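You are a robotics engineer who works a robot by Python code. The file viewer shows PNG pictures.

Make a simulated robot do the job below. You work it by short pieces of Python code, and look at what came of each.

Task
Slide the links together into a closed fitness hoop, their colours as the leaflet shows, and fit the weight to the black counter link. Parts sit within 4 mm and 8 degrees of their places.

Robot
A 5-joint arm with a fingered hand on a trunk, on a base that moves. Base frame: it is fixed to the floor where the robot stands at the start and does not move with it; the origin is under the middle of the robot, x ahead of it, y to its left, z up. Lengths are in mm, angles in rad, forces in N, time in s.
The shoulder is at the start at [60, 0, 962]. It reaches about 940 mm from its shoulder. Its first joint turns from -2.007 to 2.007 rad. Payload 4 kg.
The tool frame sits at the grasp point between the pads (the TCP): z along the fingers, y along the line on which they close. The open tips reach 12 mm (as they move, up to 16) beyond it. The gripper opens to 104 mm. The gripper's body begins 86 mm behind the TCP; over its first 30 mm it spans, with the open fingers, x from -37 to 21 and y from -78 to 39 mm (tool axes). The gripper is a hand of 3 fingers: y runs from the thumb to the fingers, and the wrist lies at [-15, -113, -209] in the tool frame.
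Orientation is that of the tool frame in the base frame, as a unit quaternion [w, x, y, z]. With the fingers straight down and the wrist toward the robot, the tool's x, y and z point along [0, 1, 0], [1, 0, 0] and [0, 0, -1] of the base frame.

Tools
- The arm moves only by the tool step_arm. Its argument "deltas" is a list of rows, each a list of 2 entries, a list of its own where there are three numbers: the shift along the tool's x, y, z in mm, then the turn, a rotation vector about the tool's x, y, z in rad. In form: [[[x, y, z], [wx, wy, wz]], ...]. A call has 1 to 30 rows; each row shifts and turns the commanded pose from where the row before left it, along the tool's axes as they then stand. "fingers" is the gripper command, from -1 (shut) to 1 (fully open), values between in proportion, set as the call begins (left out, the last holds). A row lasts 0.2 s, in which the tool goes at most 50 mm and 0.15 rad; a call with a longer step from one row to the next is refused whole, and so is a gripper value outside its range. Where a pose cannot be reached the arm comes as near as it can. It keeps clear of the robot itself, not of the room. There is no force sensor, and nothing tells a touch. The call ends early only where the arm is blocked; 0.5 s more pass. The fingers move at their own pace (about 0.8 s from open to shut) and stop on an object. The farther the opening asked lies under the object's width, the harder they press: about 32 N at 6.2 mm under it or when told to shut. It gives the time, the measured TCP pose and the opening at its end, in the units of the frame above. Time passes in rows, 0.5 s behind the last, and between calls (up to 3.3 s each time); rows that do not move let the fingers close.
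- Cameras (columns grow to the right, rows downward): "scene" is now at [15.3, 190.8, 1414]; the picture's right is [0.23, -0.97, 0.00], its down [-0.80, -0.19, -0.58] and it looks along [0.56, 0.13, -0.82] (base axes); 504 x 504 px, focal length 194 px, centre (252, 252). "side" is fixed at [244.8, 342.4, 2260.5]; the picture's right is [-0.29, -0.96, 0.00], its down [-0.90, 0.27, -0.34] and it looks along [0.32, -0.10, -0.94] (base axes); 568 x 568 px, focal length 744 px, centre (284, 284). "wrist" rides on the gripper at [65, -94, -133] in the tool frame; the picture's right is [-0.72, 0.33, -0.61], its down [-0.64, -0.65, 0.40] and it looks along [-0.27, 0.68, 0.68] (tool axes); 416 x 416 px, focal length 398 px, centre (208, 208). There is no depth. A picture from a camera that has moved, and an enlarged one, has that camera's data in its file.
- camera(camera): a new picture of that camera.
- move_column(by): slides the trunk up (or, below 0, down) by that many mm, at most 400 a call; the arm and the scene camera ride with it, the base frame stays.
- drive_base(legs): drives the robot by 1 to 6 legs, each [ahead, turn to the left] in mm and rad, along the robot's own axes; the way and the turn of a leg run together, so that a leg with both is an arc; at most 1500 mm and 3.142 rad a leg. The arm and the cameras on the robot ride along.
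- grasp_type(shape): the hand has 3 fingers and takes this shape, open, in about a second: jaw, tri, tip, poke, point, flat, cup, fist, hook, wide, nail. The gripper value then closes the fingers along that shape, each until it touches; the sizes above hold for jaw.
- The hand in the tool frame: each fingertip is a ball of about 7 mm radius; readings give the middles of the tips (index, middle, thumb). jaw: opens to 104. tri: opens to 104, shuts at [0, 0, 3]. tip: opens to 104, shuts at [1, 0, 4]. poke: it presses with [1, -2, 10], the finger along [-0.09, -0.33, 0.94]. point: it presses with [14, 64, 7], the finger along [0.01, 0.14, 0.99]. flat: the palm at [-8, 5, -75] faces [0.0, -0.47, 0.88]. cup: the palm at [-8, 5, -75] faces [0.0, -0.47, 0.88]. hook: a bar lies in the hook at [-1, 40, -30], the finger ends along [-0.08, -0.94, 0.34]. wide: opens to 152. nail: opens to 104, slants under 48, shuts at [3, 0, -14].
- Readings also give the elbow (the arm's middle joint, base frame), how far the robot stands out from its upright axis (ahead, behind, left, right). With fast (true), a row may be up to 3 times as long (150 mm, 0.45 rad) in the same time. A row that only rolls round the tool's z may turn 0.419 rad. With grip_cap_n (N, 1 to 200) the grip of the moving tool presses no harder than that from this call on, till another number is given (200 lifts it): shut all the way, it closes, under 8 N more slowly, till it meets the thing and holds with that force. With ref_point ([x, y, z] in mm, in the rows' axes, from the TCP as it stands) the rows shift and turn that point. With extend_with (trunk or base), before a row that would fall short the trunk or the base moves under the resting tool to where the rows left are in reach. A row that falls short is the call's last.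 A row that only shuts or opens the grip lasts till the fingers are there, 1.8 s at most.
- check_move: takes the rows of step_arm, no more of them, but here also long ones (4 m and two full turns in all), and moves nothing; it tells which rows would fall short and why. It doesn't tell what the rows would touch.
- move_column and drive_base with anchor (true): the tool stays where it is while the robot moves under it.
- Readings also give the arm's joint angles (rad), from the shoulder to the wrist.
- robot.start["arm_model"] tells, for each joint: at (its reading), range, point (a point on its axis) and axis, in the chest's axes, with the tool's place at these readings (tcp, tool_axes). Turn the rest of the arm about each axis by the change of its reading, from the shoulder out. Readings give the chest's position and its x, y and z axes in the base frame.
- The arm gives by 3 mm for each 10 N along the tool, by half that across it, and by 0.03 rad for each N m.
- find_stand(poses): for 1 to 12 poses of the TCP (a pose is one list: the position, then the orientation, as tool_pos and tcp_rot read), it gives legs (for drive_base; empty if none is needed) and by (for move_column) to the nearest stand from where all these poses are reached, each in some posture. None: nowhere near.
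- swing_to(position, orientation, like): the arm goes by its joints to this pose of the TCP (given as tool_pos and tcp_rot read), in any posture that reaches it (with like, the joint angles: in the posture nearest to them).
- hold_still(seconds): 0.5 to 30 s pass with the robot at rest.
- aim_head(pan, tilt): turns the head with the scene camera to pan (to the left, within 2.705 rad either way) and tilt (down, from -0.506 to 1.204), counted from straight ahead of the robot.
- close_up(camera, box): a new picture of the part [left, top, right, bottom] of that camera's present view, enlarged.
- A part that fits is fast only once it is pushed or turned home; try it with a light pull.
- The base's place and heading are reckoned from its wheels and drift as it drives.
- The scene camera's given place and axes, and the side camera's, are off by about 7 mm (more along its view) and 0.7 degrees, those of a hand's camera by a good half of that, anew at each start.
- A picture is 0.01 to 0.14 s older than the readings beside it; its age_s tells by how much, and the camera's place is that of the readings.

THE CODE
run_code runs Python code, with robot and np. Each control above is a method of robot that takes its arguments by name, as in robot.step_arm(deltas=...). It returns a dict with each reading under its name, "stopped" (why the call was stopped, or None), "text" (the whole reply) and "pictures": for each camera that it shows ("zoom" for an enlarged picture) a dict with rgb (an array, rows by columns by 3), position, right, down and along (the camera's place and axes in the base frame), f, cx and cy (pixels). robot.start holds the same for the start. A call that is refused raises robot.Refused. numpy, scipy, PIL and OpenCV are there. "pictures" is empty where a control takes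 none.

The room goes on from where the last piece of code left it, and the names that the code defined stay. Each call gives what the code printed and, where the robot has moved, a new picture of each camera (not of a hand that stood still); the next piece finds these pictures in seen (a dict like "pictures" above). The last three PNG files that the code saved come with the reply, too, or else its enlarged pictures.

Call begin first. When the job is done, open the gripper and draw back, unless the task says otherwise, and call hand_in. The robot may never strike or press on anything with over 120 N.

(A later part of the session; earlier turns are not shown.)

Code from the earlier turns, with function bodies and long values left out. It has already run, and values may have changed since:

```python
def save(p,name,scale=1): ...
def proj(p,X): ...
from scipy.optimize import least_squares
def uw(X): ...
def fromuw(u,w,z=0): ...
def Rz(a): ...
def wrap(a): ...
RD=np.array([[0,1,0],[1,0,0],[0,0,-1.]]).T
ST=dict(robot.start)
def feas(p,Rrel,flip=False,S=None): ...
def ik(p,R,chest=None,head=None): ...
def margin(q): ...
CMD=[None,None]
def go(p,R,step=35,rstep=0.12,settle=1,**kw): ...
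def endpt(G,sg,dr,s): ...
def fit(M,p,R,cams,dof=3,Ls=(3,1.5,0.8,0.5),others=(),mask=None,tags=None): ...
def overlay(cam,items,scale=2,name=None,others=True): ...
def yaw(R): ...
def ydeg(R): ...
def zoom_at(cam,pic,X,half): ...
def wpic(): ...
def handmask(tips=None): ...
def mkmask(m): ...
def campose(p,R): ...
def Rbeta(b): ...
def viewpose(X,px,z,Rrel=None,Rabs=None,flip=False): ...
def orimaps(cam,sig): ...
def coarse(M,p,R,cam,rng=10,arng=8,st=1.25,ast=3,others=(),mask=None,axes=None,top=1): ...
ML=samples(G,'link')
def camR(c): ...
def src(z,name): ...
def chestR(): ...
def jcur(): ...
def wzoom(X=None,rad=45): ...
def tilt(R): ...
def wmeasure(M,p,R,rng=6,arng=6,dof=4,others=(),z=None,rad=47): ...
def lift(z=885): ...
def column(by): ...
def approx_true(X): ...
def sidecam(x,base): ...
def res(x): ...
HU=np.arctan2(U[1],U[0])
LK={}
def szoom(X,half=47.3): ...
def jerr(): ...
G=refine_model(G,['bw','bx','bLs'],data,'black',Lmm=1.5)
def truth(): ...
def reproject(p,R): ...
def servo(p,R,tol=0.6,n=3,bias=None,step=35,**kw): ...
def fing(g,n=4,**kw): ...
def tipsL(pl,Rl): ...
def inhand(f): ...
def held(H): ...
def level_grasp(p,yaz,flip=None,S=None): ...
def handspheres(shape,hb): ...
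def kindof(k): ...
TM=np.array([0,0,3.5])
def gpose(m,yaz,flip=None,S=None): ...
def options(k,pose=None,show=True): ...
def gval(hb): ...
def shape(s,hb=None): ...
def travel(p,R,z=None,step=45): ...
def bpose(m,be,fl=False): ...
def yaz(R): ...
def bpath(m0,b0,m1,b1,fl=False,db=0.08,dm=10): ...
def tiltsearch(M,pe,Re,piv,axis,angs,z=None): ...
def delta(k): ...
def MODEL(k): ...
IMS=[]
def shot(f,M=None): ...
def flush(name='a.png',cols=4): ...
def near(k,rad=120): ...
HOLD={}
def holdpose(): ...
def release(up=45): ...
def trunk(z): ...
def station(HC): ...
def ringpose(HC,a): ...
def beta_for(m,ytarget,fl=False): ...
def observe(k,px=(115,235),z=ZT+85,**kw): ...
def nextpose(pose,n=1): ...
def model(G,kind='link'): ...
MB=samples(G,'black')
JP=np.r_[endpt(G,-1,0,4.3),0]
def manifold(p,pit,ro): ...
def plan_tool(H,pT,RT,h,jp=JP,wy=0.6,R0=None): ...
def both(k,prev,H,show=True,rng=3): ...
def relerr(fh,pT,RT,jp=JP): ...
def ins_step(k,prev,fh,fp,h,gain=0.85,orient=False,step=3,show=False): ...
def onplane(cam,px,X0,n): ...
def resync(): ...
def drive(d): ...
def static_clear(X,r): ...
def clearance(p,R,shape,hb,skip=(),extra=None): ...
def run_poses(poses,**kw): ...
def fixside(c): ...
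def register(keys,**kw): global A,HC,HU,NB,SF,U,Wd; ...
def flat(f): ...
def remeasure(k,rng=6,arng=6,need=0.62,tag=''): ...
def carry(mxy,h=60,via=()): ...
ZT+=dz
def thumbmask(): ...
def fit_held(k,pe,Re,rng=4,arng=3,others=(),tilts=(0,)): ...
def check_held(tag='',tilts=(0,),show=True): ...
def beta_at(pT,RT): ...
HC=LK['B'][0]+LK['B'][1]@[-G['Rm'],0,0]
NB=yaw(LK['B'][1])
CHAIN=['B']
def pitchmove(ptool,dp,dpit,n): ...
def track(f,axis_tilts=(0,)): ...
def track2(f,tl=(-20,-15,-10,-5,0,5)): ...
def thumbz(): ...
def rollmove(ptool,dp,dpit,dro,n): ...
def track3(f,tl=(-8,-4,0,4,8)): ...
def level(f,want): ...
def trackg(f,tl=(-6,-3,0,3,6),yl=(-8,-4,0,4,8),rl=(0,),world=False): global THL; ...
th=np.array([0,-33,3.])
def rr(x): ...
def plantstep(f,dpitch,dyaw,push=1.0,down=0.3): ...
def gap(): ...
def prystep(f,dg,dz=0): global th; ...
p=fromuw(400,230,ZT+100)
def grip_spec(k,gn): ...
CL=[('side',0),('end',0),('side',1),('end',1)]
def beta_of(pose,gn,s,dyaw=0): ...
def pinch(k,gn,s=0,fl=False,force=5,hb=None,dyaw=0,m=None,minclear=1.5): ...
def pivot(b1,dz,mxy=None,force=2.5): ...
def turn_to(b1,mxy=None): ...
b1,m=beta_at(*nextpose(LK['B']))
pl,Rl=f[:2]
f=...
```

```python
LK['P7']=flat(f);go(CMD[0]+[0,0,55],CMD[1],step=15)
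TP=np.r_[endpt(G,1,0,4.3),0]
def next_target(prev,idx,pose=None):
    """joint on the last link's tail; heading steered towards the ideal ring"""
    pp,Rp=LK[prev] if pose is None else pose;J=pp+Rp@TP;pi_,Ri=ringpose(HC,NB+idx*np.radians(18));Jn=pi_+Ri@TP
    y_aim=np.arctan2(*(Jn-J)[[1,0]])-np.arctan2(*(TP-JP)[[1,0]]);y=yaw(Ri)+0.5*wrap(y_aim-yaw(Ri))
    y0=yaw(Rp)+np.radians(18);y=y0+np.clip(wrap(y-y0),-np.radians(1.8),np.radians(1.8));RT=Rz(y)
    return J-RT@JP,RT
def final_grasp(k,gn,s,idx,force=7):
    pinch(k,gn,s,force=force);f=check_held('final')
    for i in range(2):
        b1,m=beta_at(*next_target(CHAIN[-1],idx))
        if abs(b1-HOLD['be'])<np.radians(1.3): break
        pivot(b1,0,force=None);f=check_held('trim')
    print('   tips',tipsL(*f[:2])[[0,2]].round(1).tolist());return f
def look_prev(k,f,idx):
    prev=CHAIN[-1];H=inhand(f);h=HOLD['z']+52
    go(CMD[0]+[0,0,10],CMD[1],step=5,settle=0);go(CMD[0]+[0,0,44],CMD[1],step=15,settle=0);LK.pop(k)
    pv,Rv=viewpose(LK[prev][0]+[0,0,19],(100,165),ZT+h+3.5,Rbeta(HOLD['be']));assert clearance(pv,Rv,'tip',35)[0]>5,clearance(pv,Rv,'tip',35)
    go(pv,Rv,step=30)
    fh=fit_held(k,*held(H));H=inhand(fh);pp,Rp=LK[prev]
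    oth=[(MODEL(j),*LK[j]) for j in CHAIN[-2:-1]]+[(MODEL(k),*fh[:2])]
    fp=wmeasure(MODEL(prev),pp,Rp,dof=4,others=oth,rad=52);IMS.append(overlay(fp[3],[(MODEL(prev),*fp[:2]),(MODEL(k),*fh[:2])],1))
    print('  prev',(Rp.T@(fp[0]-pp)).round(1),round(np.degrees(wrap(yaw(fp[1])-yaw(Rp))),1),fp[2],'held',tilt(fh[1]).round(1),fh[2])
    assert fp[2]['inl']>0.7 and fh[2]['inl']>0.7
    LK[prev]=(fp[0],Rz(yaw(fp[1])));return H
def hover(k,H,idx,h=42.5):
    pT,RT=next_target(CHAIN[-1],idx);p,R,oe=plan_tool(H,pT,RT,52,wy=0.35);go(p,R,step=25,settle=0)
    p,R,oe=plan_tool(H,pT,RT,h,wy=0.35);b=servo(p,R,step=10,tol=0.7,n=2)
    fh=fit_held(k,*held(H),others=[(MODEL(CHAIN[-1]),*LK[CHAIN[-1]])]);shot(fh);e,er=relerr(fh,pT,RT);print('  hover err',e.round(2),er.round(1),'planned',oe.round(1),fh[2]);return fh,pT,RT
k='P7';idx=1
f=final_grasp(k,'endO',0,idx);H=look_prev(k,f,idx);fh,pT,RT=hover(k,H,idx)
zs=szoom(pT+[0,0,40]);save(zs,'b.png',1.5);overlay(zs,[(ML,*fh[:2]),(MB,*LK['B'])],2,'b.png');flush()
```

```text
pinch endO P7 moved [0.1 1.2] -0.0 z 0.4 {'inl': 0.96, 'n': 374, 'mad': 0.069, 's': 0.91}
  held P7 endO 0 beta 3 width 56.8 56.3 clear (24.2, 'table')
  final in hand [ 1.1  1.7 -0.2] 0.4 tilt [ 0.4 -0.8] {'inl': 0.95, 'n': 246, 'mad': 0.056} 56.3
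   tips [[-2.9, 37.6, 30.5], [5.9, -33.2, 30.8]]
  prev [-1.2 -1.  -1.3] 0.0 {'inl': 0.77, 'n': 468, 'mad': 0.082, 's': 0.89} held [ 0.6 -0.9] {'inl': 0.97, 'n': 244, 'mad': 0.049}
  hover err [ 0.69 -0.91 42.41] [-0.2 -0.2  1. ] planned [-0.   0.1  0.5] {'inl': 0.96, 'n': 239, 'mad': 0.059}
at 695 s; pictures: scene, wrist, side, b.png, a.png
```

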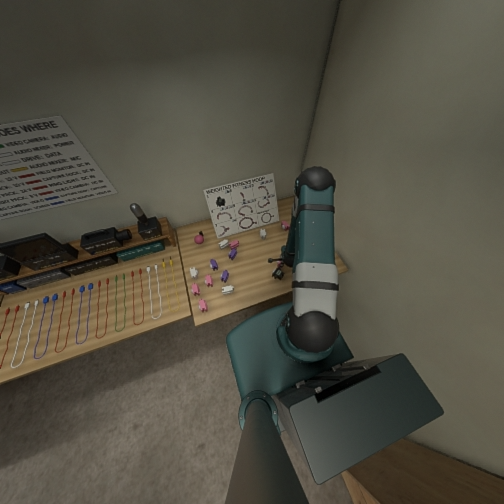

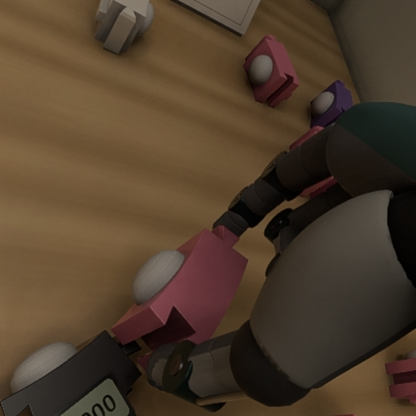

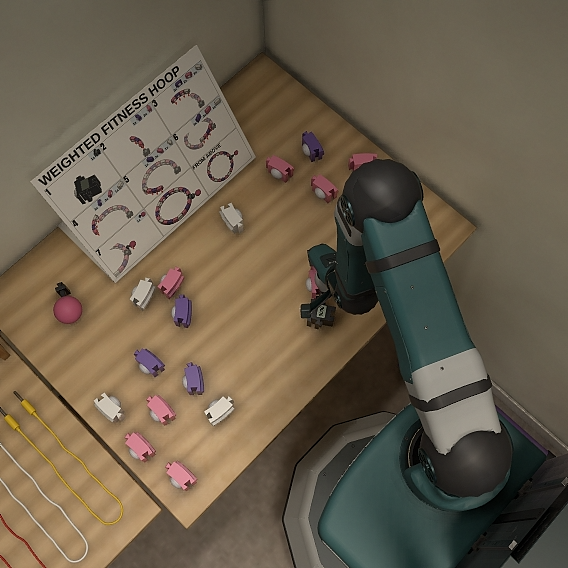

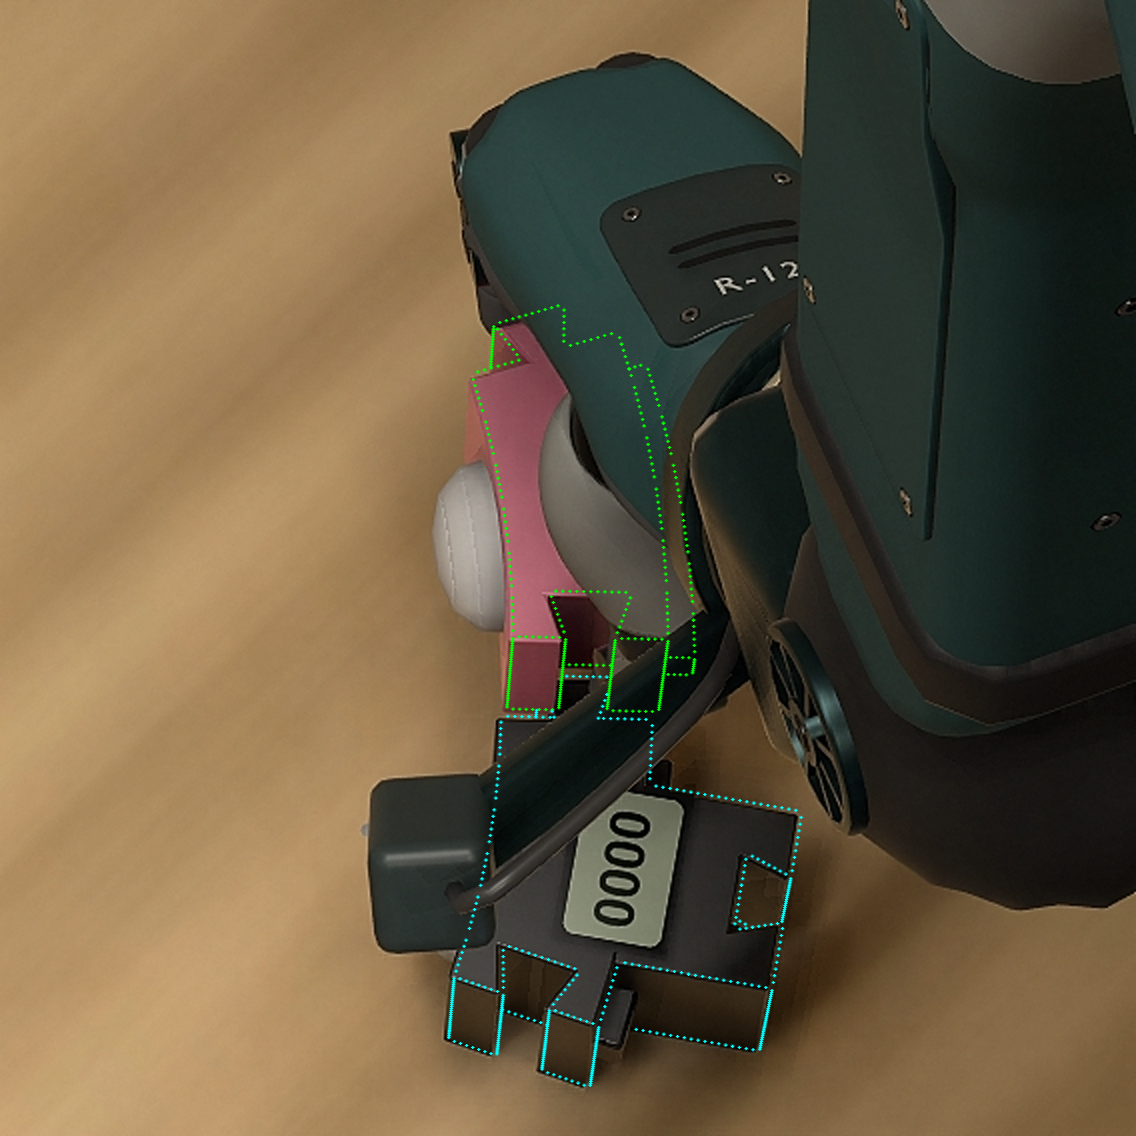

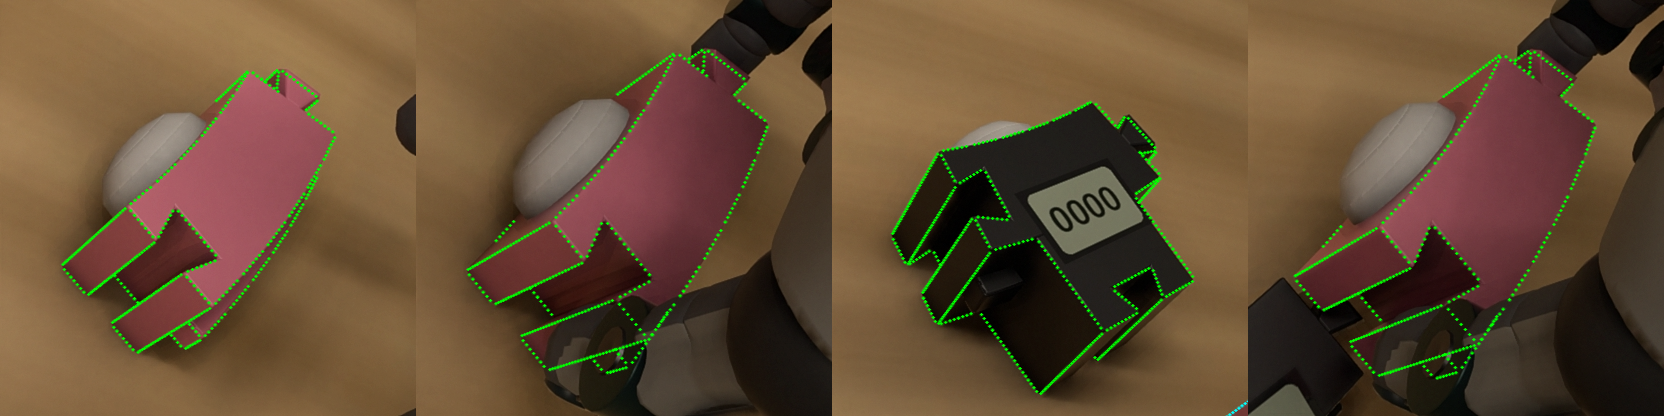

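```python
def see_prev(k,fh):
    prev=CHAIN[-1];pp,Rp=LK[prev];c=campose(*jcur());X=pp+Rp@[0,14,30];q=proj(c,X)[0]
    if q.min()<0 or q.max()>430 or thumbmask()[int(min(q[1],415)),int(min(q[0],415))]: return None
    z=wzoom(X,34);oth=[(MODEL(k),*fh[:2])]+[(MODEL(j),*LK[j]) for j in CHAIN[-2:-1]]
    s,p1,R1=coarse(MODEL(prev),pp,Rp,z,rng=2.5,arng=2,st=0.6,ast=2,mask=z['mask'],others=oth)
    fp=fit(MODEL(prev),p1,R1,[z],dof=3,Ls=(1.0,0.6,0.45),mask=z['mask'],others=oth)+(z,)
    return fp if fp[2]['n']>55 and fp[2]['inl']>0.72 else None
def ins_move(k,fh,idx,h,gain=0.9,step=3,show=False,use_prev=True):
    prev=CHAIN[-1];pT,RT=next_target(prev,idx,PREV[0]);e,er=relerr(fh,pT,RT);H=inhand(fh)
    d=-(RT@[e[0],e[1],0])*gain+[0,0,h-e[2]];R=CMD[1];p=CMD[0]+d
    if abs(d[2])>1 and np.hypot(*d[:2])>0.3:
        p1=np.r_[p[:2],CMD[0][2]];n=int(np.ceil(abs(d[2])/step));run_poses([(p1+(p-p1)*s,reproject(p1+(p-p1)*s,R)) for s in np.linspace(0,1,n+1)])
    else: go(p,reproject(p,R),step=step,settle=0)
    fh2=fit_held(k,*held(H),rng=3,others=[(MODEL(prev),*LK[prev])]);H2=inhand(fh2);fp=see_prev(k,fh2) if use_prev else None;txt=''
    if fp is not None:
        dv=(fp[0]+fp[1]@TP)-(LK[prev][0]+LK[prev][1]@TP);PREV[0]=(LK[prev][0]+dv*0.6,LK[prev][1]);txt='prev seen %s n%d'%((RT.T@dv)[:2].round(1),fp[2]['n'])
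    else: PREV[0]=LK[prev]
    e,er=relerr(fh2,*next_target(prev,idx,PREV[0]))
    if show: IMS.append(overlay((fh2 if fp is None else fp)[3],[(MODEL(k),*fh2[:2]),(MODEL(prev),*(LK[prev] if fp is None else fp[:2]))],1))
    slip=H[1].T@(H2[0]+H2[1]@JP-H[0]-H[1]@JP)
    print('  h',h,'err',e.round(1),er.round(1),'slip',slip.round(1),fh2[2]['inl'],txt)
    if fh2[2]['inl']<0.65: raise RuntimeError('poor fit')
    return fh2,e,er,slip
PREV=[LK['B']]
for i in range(4):
    fh,e,er,sl=ins_move(k,fh,idx,40.5)
    if np.hypot(*e[:2])<0.6: break
for h in (35.5,32,25,17):
    fh,e,er,sl=ins_move(k,fh,idx,h,gain=0.6,show=True)
    if e[2]>h+2.2 or abs(er[:2]).max()>4: print('caught');break
flush()
```

```text
h 40.5 err [ 0.6 -0.4 41.1] [-0.2 -0.2  1.1] slip [-0.  0. -0.] 0.97 prev seen [-0.1  0.6] n65
  h 40.5 err [ 0.3  0.5 40.5] [-0.2 -0.2  1. ] slip [ 0.   0.  -0.1] 0.96 prev seen [-0.   0.6] n65
  h 35.5 err [-0.4  1.  36.6] [-0.4 -0.5  0.9] slip [ 0.1 -0.5  0.5] 0.95 
  h 32 err [ 0.3 -1.1 31.1] [-0.5 -0.6  1. ] slip [ 0.2  0.  -0. ] 0.96 
  h 25 err [ 0.1 -0.1 25.3] [-0.5 -0.7  1.1] slip [ 0.1  0.  -0.1] 0.97 
  h 17 err [-0.1  0.6 16.1] [-0.4 -0.6  1.1] slip [ 0. -0.  0.] 0.97
at 700 s; pictures: scene, wrist, side, a.png
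```

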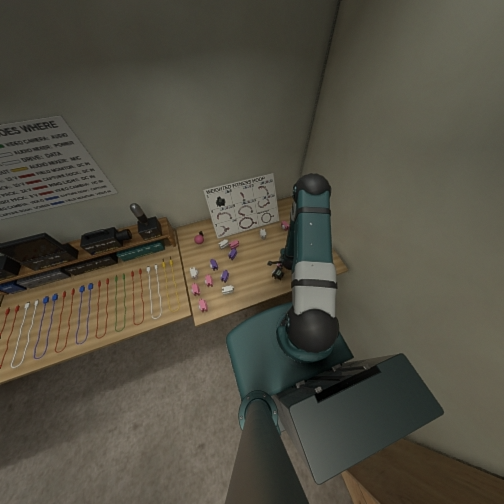

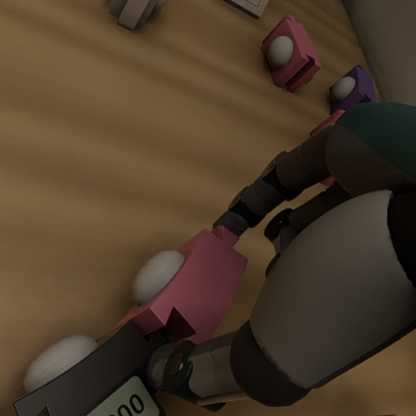

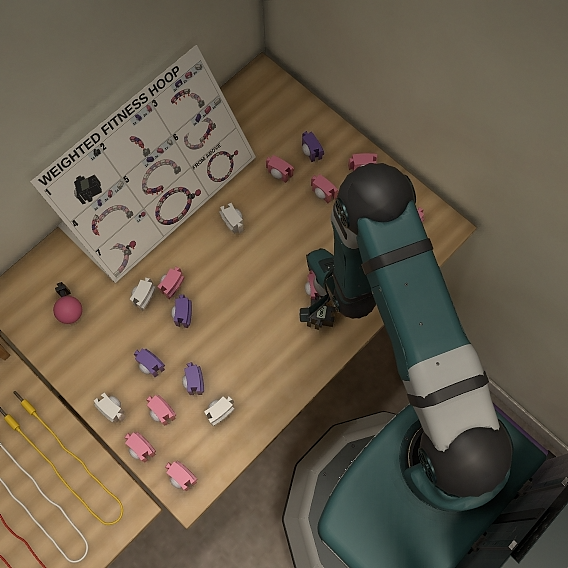

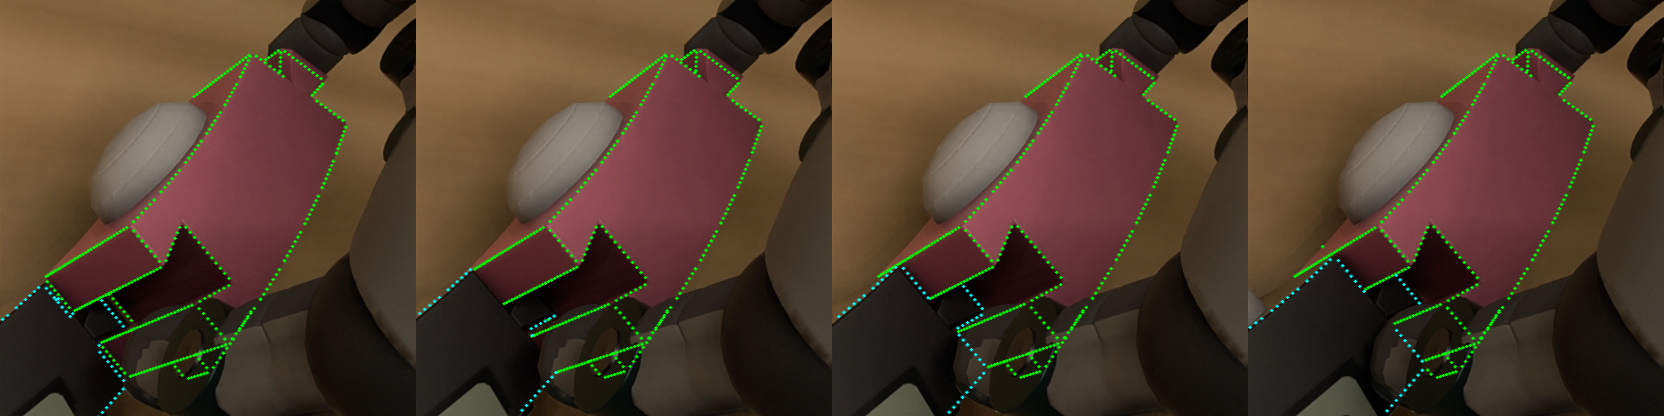

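```python
def settle_check(k,idx,tag='seated'):
    prev=CHAIN[-1];pT,RT=next_target(prev,idx);LK[k]=(pT,RT)
    X=(pT+LK[prev][0])/2+[0,0,19];pv,Rv=viewpose(X,(118,215),ZT+85,RD);go(np.r_[CMD[0][:2],pv[2]],CMD[1],step=20,settle=0);go(pv,Rv,step=35)
    z=wzoom(X,72);best=None;oth=[(MODEL(prev),*LK[prev])]
    for h in (0,4,8,12,16):
        c=coarse(ML,pT+[0,0,h],RT,z,rng=3,arng=4,st=1,ast=2,mask=z['mask'],others=oth)
        if best is None or c[0]>best[0]: best=c
    f=fit(ML,best[1],best[2],[z],dof=6,Ls=(1.5,0.8,0.5),mask=z['mask'],others=oth)
    oth2=[(ML,*f[:2])]+[(MODEL(j),*LK[j]) for j in CHAIN[-2:-1]]
    c=coarse(MODEL(prev),*LK[prev],z,rng=3,arng=4,st=1,ast=2,mask=z['mask'],others=oth2);fp=fit(MODEL(prev),c[1],c[2],[z],dof=4,Ls=(1.5,0.8,0.5),mask=z['mask'],others=oth2)
    IMS.append(overlay(z,[(ML,*f[:2]),(MODEL(prev),*fp[:2])],1));e,er=relerr(f,*nextpose(fp[:2]));pi_,Ri=ringpose(HC,NB+idx*np.radians(18))
    print(' ',tag,k,'joint',e.round(1),er.round(1),'ring',(Ri.T@(f[0]-pi_)).round(1),round(np.degrees(wrap(yaw(f[1])-yaw(Ri))),1),f[2],fp[2]['inl'])
    LK[prev]=flat(fp);LK[k]=flat(f);return f,e,er
fing(gval(41),n=6);go(CMD[0]+[0,0,20],CMD[1],step=7,settle=0)
f,e,er=settle_check(k,idx);flush()
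```

```text
seated P7 joint [-0.6 -0.5 -0.2] [-0.2  0.2  0.1] ring [-2.8 -0.8 -0.1] 0.6 {'inl': 0.89, 'n': 196, 'mad': 0.089} 0.83
at 705 s; pictures: scene, wrist, side, a.png
```

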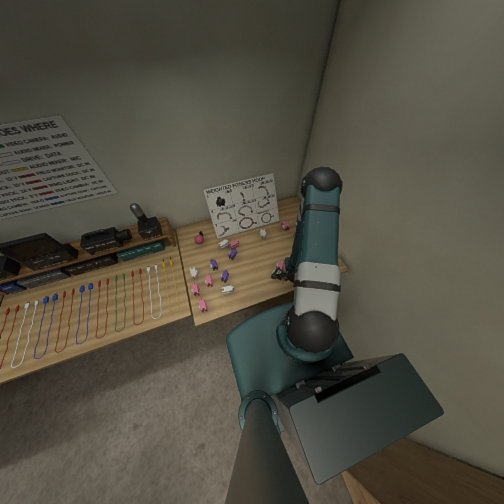

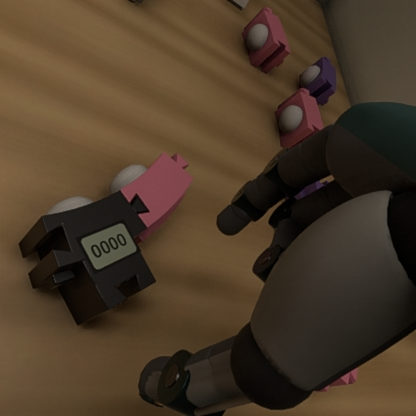

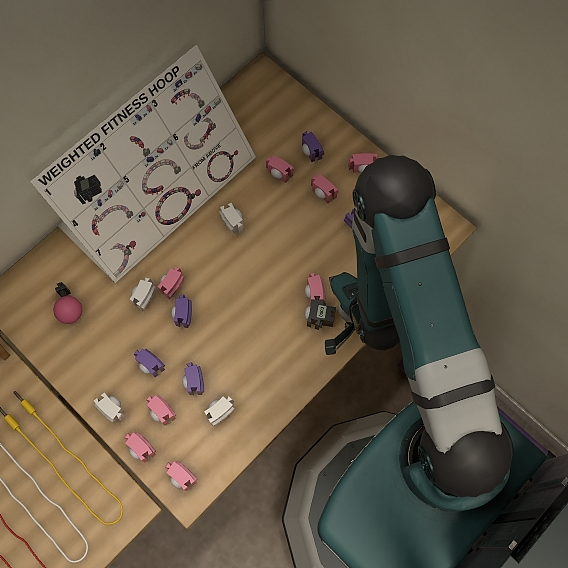

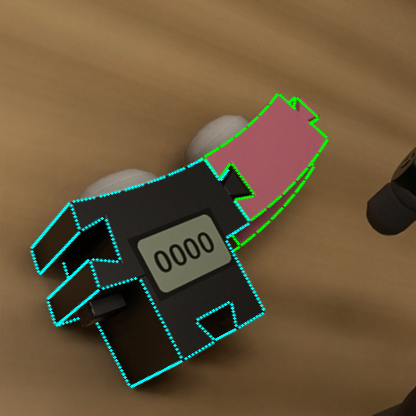

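```python
CHAIN.append('P7')
def refit_ring():
    global HC,NB
    P=np.array([LK[k][0][:2] for k in CHAIN]);Y=np.array([yaw(LK[k][1]) for k in CHAIN]);a=np.arange(len(CHAIN))*np.radians(18)
    def res(x): return np.r_[(P-x[:2]-G['Rm']*np.c_[np.cos(a+x[2]),np.sin(a+x[2])]).ravel(),wrap(Y-a-x[2])*45]
    s=least_squares(res,np.r_[HC[:2],NB]);HC=np.r_[s.x[:2],ZT];NB=s.x[2];print('  ring',uw(HC).round(1),round(np.degrees(NB-HU),2),'worst',abs(s.fun[:2*len(P)]).max().round(1))
refit_ring()
def pivot(b1,dz,mxy=None,force=2.5):
    if force and HOLD.get('F')!=force: fing(-1,n=2,grip_cap_n=force);HOLD['F']=force
    mc=CMD[0]+CMD[1]@TM;m2=mc+[0,0,-dz]
    if mxy is not None: m2[:2]=mxy[:2]+HOLD['b'][:2]
    ps=bpath(mc+[0,0,-0.8],HOLD['be'],m2+[0,0,-0.8],b1,HOLD['fl'],db=0.07,dm=8)
    c=min(clearance(p,R,'tip',30,skip=(HOLD['k'],)) for p,R in ps);assert c[0]>1.5,c
    run_poses([(CMD[0]+[0,0,-0.8],CMD[1])]+ps+ps[-1:])
    HOLD['be']=b1;HOLD['z']-=dz;LK[HOLD['k']]=holdpose()
def turn_to(b1,mxy=None,rate=9):
    b0=HOLD['be'];n=max(1,int(np.ceil(abs(b1-b0)/0.5)));side=HOLD['gn']=='side'
    tot=min(abs(b1-b0)*(3 if side else rate),max(0,HOLD['z']-(17 if side else 16)-0.8*n))
    for i in range(n):
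        pivot(b0+(b1-b0)*(i+1)/n,tot/n,mxy);f=check_held('turn',show=i==n-1);tp=tipsL(*f[:2])[[0,2]];print('     tips',tp.round(1).tolist())
        if abs(tilt(f[1])).max()>=4: raise RuntimeError('link leans')
    return f
def insert(k,f,idx):
    H=look_prev(k,f,idx);fh,pT,RT=hover(k,H,idx);PREV[0]=LK[CHAIN[-1]]
    for attempt in range(3):
        for i in range(5):
            fh,e,er,sl=ins_move(k,fh,idx,40.3)
            if np.hypot(*e[:2])<0.65 and e[2]>38.6: break
        hend=0.3 if HOLD['gn']=='side' else 38-(HOLD['z']-7.5)+1.5;ok=True
        for h in [35.5,31.5,24]+([16,8] if hend<5 else [])+[hend]:
            fh,e,er,sl=ins_move(k,fh,idx,h,gain=0.5 if h>30 else 0.3,show=h in(31.5,hend),use_prev=h>30)
            if e[2]>h+2.6 or abs(er[:2]).max()>4.5: ok=False;break
        if ok: return fh
        raise RuntimeError('caught')
def next_target(prev,idx,pose=None):
    pp,Rp=LK[prev] if pose is None else pose;J=pp+Rp@TP;pi_,Ri=ringpose(HC,NB+idx*np.radians(18));Jn=pi_+Ri@TP
    y_aim=np.arctan2(*(Jn-J)[[1,0]])-np.arctan2(*(TP-JP)[[1,0]]);y=yaw(Ri)+0.5*wrap(y_aim-yaw(Ri))
    y0=yaw(Rp)+np.radians(18);y=y0+np.clip(wrap(y-y0),-np.radians(1.8),np.radians(1.8));RT=Rz(y)
    return J-RT@JP+RT@[0,0.3,0],RT
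def finish(k,idx):
    fing(gval(HOLD['hb']-1),n=6);go(CMD[0]+[0,0,20],CMD[1],step=7,settle=0)
    f,e,er=settle_check(k,idx)
    if abs(e[2])>1.5 or abs(er[:2]).max()>2.5: raise RuntimeError('not seated')
    CHAIN.append(k);refit_ring()
k='V2';idx=2;HOLD['F']=None
pinch(k,'endO',0,force=4);carry(HC);f=check_held();print(tipsL(*f[:2])[[0,2]].round(1).tolist())
b1,m=beta_at(*next_target(CHAIN[-1],idx));print(np.degrees(b1));f=turn_to(b1,HC);release();flush()
```

```text
ring [381.1 251.7] -55.64 worst 0.3
  pinch endO V2 moved [ 1.8 -0.2] 0.4 z -0.8 {'inl': 0.92, 'n': 375, 'mad': 0.083, 's': 0.88}
  held V2 endO 0 beta 3 width 58.6 58.1 clear (22.2, 'V3')
   in hand [-0.3  1.1  0.9] 0.7 tilt [-0.3 -0. ] {'inl': 0.93, 'n': 253, 'mad': 0.063} 58.1
[[-4.0, 38.4, 29.9], [6.2, -34.0, 31.2]]
-8.658363027679709
  turn in hand [ 0.7  0.  -0.3] 0.3 tilt [-0.3 -0.2] {'inl': 0.88, 'n': 266, 'mad': 0.083} 58.0
     tips [[-4.2, 38.4, 26.7], [5.2, -34.1, 28.3]]
at 725 s; pictures: scene, wrist, side, a.png
```

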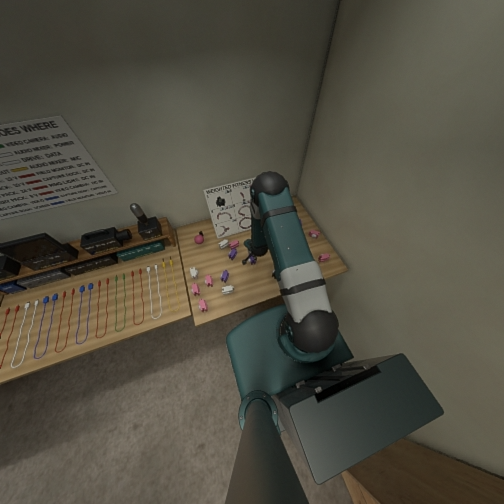

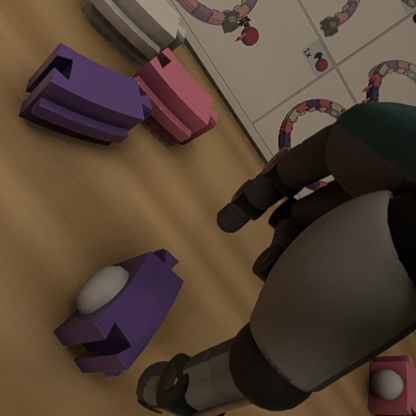

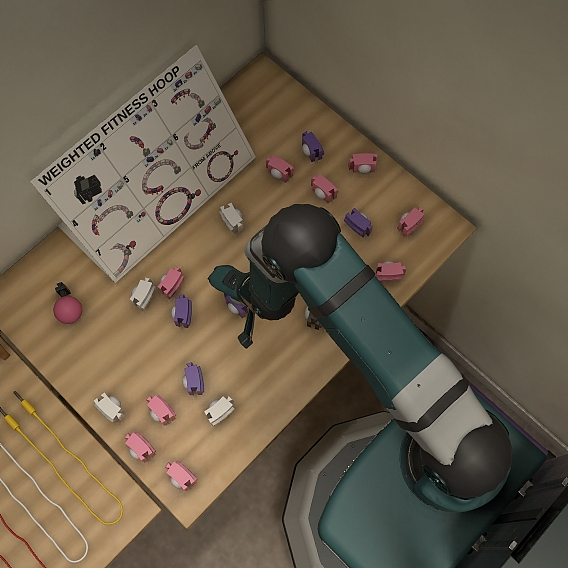

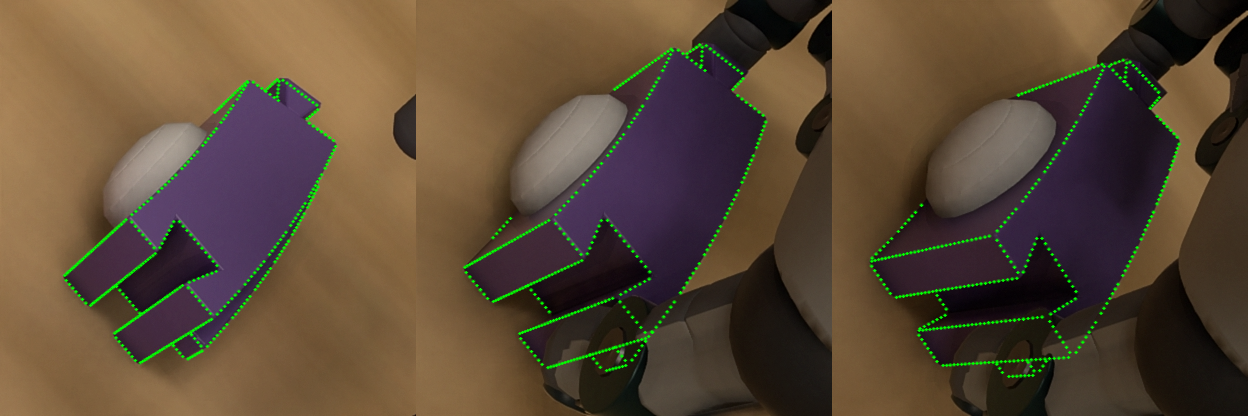

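```python
import inspect
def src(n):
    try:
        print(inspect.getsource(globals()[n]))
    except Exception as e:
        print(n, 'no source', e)
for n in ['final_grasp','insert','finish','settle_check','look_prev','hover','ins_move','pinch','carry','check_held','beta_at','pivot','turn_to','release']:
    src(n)
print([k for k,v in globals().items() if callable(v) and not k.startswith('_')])
```

```text
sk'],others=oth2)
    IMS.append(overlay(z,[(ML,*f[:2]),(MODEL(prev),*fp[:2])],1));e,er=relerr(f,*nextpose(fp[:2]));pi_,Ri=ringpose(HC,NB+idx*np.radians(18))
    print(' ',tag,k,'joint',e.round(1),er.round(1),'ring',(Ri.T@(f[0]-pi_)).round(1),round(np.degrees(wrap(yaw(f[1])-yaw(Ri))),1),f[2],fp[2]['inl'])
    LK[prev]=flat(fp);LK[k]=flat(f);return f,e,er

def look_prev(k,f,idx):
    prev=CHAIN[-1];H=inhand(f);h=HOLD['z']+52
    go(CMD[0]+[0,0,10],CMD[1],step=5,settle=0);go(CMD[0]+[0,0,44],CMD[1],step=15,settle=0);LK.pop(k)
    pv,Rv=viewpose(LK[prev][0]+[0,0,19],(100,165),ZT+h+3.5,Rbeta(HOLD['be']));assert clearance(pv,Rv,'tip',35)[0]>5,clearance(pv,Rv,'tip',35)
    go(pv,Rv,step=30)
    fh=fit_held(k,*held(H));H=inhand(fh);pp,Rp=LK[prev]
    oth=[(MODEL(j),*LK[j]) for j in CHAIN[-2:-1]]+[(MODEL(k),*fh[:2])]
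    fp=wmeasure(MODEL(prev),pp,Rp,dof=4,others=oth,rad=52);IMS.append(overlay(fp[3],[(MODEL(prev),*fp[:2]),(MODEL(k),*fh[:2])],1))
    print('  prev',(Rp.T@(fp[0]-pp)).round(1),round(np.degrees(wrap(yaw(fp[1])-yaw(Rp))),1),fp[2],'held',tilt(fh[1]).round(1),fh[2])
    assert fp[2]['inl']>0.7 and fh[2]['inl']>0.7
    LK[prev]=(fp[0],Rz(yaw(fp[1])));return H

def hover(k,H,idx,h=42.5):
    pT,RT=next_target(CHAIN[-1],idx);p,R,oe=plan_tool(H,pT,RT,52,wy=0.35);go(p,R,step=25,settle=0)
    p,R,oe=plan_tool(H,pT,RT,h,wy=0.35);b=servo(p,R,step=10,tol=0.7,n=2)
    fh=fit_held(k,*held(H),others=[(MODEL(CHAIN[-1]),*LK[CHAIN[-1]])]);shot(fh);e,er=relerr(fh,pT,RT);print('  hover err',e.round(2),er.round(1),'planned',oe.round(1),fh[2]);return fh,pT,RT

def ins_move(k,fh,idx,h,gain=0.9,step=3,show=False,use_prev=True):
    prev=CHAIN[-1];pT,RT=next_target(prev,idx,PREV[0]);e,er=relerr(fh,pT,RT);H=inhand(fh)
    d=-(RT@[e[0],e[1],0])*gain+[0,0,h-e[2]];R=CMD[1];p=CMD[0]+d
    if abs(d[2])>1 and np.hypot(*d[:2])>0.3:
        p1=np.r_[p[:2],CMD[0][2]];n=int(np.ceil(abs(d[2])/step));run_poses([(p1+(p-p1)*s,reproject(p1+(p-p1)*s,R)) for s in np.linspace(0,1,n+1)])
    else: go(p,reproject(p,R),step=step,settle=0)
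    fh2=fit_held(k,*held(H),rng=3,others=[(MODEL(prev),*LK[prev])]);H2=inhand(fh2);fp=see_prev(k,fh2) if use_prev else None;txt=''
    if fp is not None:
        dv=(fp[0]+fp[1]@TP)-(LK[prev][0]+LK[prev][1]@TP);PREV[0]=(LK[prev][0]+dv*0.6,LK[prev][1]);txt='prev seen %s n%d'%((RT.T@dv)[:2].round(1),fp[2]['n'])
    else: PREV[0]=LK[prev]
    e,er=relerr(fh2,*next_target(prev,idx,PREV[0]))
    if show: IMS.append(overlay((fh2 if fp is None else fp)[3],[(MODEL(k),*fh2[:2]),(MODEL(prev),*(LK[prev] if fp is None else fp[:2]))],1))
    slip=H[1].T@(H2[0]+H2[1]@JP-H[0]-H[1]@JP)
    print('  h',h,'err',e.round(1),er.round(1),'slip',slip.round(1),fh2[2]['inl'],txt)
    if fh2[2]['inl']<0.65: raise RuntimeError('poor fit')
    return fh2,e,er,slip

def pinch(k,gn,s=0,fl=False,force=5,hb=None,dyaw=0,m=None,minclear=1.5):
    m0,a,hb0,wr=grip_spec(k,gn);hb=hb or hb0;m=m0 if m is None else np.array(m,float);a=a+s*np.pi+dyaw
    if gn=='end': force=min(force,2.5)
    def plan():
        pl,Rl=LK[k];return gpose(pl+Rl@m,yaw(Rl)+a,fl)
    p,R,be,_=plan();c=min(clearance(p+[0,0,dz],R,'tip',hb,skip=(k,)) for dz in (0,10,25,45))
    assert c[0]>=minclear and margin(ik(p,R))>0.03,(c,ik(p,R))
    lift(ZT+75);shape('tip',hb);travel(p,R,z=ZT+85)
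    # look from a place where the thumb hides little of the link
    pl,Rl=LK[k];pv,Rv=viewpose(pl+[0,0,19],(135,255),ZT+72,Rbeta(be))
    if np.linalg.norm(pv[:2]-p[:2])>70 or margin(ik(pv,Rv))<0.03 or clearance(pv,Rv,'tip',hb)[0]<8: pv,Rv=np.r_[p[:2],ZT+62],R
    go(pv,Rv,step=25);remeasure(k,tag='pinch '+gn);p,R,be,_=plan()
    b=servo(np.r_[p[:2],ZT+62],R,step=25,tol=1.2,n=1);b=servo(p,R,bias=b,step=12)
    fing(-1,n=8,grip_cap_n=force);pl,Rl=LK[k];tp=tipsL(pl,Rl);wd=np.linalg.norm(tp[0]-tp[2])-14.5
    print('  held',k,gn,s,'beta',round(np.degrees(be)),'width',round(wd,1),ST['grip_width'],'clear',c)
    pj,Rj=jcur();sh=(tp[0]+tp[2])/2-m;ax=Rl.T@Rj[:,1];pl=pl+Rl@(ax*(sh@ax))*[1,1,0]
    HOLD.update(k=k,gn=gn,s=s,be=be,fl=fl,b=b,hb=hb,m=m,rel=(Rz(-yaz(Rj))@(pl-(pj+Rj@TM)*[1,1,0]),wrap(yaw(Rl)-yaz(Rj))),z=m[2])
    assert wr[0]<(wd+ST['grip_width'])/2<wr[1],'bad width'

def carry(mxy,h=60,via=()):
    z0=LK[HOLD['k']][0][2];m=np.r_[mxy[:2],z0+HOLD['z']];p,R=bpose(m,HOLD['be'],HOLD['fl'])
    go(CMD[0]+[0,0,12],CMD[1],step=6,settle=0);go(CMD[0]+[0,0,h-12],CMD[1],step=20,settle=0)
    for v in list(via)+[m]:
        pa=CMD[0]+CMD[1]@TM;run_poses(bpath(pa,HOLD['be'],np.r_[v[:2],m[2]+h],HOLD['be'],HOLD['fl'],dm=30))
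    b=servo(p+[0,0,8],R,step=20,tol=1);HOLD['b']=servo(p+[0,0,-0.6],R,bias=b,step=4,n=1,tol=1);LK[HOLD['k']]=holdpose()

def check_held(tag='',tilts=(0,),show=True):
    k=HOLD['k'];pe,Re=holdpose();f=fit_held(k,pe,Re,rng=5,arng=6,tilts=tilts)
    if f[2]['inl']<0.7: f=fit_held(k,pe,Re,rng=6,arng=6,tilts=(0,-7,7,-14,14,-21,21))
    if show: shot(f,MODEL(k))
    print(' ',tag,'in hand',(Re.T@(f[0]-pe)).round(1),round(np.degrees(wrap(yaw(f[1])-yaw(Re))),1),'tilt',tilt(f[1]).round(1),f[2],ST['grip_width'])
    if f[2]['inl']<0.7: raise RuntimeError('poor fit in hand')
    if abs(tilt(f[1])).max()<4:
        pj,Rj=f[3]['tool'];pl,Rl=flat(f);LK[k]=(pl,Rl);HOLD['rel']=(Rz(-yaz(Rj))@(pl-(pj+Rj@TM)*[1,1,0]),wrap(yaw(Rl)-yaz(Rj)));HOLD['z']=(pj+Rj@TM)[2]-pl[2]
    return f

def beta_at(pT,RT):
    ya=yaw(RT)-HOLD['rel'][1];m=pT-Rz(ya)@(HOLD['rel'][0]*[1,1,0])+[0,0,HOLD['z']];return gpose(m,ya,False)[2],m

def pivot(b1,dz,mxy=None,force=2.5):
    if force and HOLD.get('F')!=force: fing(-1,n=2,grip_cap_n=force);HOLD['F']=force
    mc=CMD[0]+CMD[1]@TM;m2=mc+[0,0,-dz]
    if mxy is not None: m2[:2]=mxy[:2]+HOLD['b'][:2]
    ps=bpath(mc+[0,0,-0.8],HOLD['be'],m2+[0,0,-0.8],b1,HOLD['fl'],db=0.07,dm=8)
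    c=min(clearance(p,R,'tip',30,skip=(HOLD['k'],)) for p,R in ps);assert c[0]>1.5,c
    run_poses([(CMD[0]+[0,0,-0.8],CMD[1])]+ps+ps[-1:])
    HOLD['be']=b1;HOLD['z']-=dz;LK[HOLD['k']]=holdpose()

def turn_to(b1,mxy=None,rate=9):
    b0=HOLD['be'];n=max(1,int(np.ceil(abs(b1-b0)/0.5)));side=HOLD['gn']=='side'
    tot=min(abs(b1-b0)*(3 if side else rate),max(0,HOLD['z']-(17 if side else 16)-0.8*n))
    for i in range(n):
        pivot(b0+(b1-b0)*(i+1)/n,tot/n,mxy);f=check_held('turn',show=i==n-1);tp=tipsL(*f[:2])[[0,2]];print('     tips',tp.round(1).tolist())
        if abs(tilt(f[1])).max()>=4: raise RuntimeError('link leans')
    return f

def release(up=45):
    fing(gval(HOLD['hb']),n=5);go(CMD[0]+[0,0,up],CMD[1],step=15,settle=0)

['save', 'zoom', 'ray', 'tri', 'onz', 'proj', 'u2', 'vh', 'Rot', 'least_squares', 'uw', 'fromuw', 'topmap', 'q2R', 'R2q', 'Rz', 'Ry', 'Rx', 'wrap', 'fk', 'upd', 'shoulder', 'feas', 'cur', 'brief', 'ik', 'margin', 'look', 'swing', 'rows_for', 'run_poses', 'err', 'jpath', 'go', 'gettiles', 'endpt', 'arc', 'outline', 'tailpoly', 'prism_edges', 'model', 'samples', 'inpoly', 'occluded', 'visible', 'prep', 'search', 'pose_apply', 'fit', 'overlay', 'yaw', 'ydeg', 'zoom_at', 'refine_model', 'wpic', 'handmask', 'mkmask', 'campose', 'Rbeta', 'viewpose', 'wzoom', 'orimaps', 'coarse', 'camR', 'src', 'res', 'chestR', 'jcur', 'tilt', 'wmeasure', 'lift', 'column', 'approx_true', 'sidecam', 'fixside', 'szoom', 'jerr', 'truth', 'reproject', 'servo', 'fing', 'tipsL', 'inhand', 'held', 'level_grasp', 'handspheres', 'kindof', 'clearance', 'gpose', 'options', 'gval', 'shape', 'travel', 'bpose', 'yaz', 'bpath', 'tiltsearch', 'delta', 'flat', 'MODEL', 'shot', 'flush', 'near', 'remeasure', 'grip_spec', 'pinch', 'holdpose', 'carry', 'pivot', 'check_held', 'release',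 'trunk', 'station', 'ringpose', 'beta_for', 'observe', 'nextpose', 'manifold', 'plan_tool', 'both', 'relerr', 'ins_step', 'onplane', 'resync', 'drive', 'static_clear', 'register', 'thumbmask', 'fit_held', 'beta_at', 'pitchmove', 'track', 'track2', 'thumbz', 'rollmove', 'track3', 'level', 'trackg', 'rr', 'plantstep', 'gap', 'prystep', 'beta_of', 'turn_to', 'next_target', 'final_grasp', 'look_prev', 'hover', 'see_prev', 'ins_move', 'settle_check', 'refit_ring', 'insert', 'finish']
at 725 s; pictures: none, as the robot has not moved
```

```python
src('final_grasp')
import traceback
IMS.clear()
k='V2';idx=2
try:
    HOLD['F']=None
    f=final_grasp(k,'endO',0,idx)
    fh=insert(k,f,idx)
except Exception as e:
    traceback.print_exc()
flush()
```

```text
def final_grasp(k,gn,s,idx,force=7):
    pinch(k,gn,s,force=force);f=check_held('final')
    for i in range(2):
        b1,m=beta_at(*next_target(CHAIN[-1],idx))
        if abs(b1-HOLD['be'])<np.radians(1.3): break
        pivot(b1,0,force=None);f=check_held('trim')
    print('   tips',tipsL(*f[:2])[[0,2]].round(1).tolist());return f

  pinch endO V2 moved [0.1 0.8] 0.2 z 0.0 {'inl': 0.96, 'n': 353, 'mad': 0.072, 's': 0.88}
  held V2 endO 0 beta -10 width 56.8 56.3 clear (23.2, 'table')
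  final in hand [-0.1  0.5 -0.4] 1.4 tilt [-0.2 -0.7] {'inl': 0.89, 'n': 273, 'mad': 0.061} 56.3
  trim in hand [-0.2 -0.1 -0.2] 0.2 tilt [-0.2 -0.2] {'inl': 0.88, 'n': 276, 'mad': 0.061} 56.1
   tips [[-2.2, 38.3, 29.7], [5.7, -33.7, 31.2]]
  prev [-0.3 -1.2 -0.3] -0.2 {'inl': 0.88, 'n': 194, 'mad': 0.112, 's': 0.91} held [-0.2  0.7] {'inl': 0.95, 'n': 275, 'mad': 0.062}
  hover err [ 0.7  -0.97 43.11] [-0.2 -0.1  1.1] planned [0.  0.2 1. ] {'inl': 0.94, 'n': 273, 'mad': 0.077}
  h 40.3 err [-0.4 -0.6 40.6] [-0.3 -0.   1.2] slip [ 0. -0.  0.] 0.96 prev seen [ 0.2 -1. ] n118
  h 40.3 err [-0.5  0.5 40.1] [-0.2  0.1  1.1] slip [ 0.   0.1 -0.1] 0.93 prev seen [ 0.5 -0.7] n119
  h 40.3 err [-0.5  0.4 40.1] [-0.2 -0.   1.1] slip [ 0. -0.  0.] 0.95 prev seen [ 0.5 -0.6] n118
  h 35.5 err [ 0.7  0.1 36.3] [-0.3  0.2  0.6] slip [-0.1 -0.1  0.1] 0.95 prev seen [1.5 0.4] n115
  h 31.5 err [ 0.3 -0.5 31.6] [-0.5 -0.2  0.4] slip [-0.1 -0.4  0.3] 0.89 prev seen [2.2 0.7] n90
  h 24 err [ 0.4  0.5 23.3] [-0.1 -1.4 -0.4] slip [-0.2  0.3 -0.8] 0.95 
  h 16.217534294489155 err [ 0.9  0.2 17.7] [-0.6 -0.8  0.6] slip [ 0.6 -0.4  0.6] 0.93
at 748 s; pictures: scene, wrist, side, a.png
```

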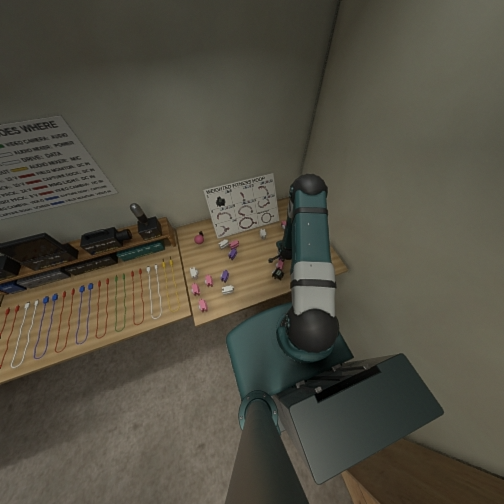

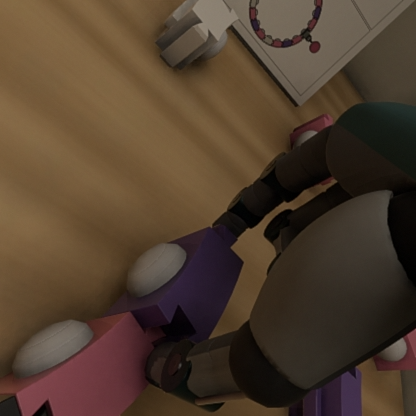

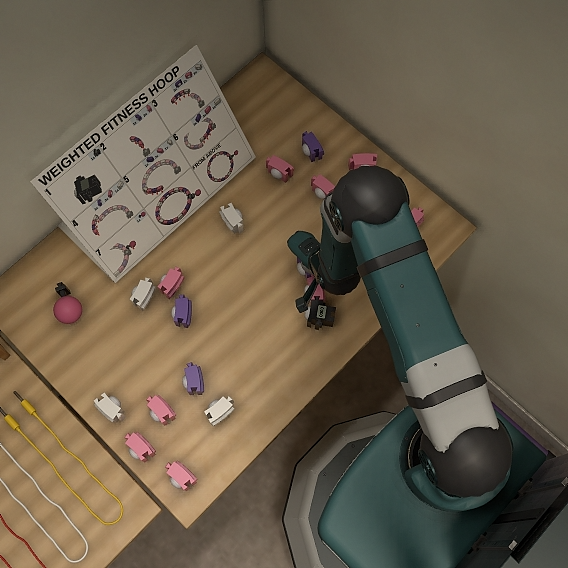

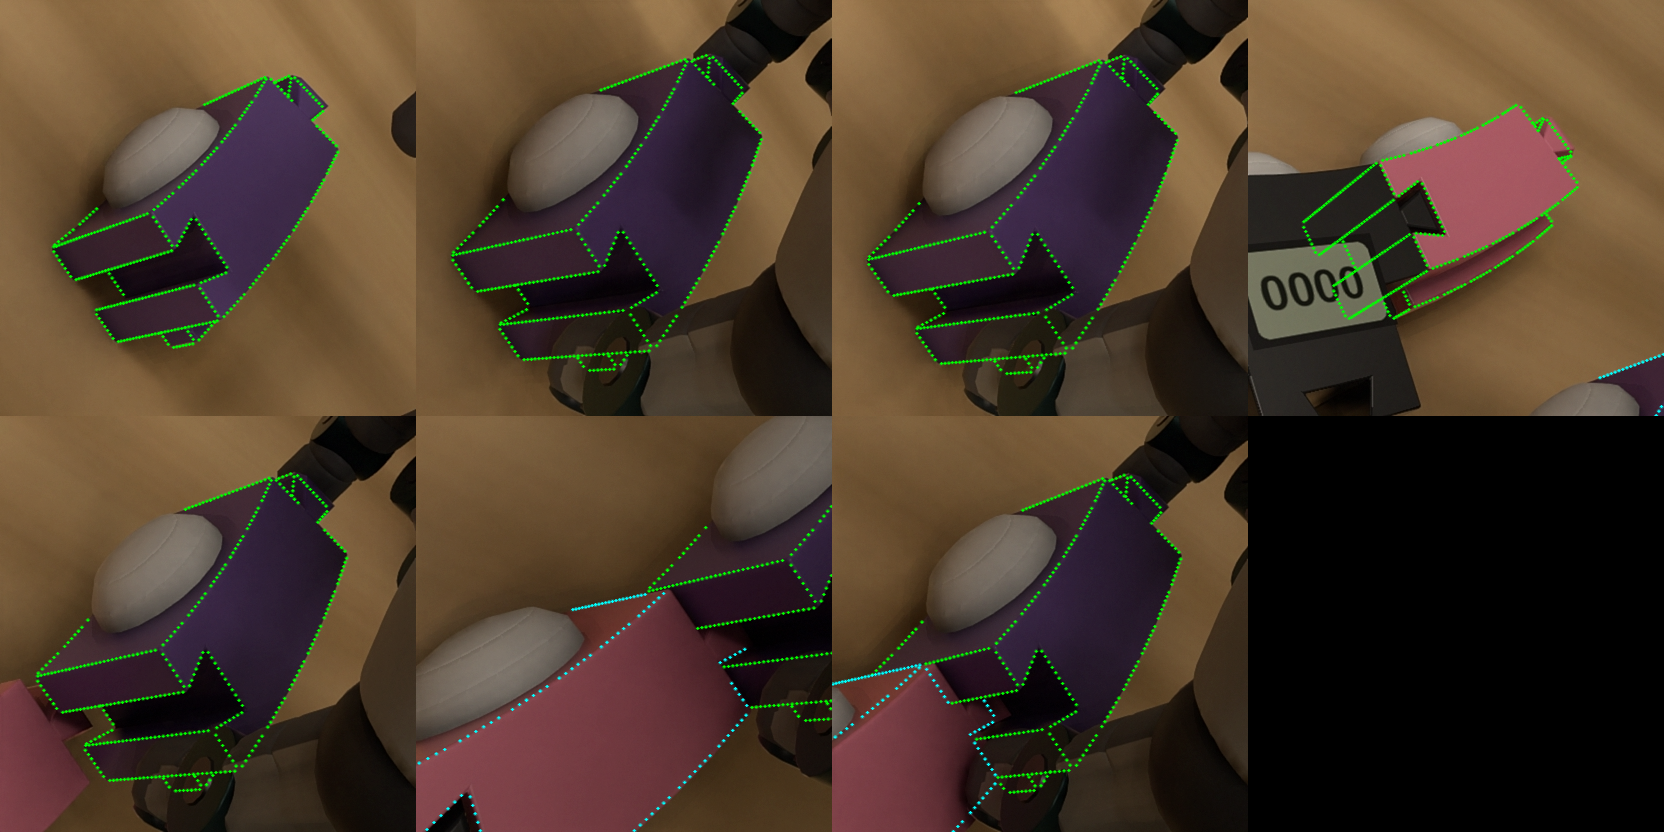

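```python
IMS.clear()
try:
    finish(k,idx)
except Exception as e:
    traceback.print_exc()
flush();print(CHAIN)
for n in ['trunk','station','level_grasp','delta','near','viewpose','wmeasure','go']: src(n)
```

```text
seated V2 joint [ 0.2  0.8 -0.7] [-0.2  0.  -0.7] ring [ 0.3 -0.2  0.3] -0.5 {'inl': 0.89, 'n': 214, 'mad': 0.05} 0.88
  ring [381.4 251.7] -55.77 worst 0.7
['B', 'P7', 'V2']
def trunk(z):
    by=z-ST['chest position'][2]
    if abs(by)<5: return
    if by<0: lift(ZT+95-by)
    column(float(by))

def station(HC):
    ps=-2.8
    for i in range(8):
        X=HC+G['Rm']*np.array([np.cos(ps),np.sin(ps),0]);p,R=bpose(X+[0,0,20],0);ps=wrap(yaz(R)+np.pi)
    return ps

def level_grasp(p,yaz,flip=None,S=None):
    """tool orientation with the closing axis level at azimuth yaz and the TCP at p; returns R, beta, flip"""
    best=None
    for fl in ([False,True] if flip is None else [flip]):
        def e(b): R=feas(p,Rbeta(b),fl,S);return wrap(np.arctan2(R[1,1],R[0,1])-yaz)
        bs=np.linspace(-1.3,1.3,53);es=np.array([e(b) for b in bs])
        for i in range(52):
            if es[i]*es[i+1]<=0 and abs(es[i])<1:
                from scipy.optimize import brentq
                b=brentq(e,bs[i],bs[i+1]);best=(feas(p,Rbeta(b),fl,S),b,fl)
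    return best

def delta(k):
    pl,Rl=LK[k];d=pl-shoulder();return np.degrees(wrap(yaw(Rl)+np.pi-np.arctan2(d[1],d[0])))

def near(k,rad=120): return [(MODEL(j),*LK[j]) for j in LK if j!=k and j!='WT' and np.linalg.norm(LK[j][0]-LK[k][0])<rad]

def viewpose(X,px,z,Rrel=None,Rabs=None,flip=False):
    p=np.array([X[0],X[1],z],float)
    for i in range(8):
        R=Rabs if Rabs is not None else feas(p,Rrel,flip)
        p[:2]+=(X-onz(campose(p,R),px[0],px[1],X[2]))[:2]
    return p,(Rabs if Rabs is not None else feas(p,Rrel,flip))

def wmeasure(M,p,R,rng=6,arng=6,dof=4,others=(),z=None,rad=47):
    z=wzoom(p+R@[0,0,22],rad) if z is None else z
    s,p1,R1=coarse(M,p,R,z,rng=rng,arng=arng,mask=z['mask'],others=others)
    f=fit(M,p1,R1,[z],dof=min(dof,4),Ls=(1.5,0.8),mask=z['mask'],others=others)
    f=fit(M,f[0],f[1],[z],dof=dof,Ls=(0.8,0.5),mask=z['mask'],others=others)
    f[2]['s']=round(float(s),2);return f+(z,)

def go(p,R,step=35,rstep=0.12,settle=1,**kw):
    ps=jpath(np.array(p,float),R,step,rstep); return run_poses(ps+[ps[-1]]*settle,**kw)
at 753 s; pictures: scene, wrist, side, a.png
```

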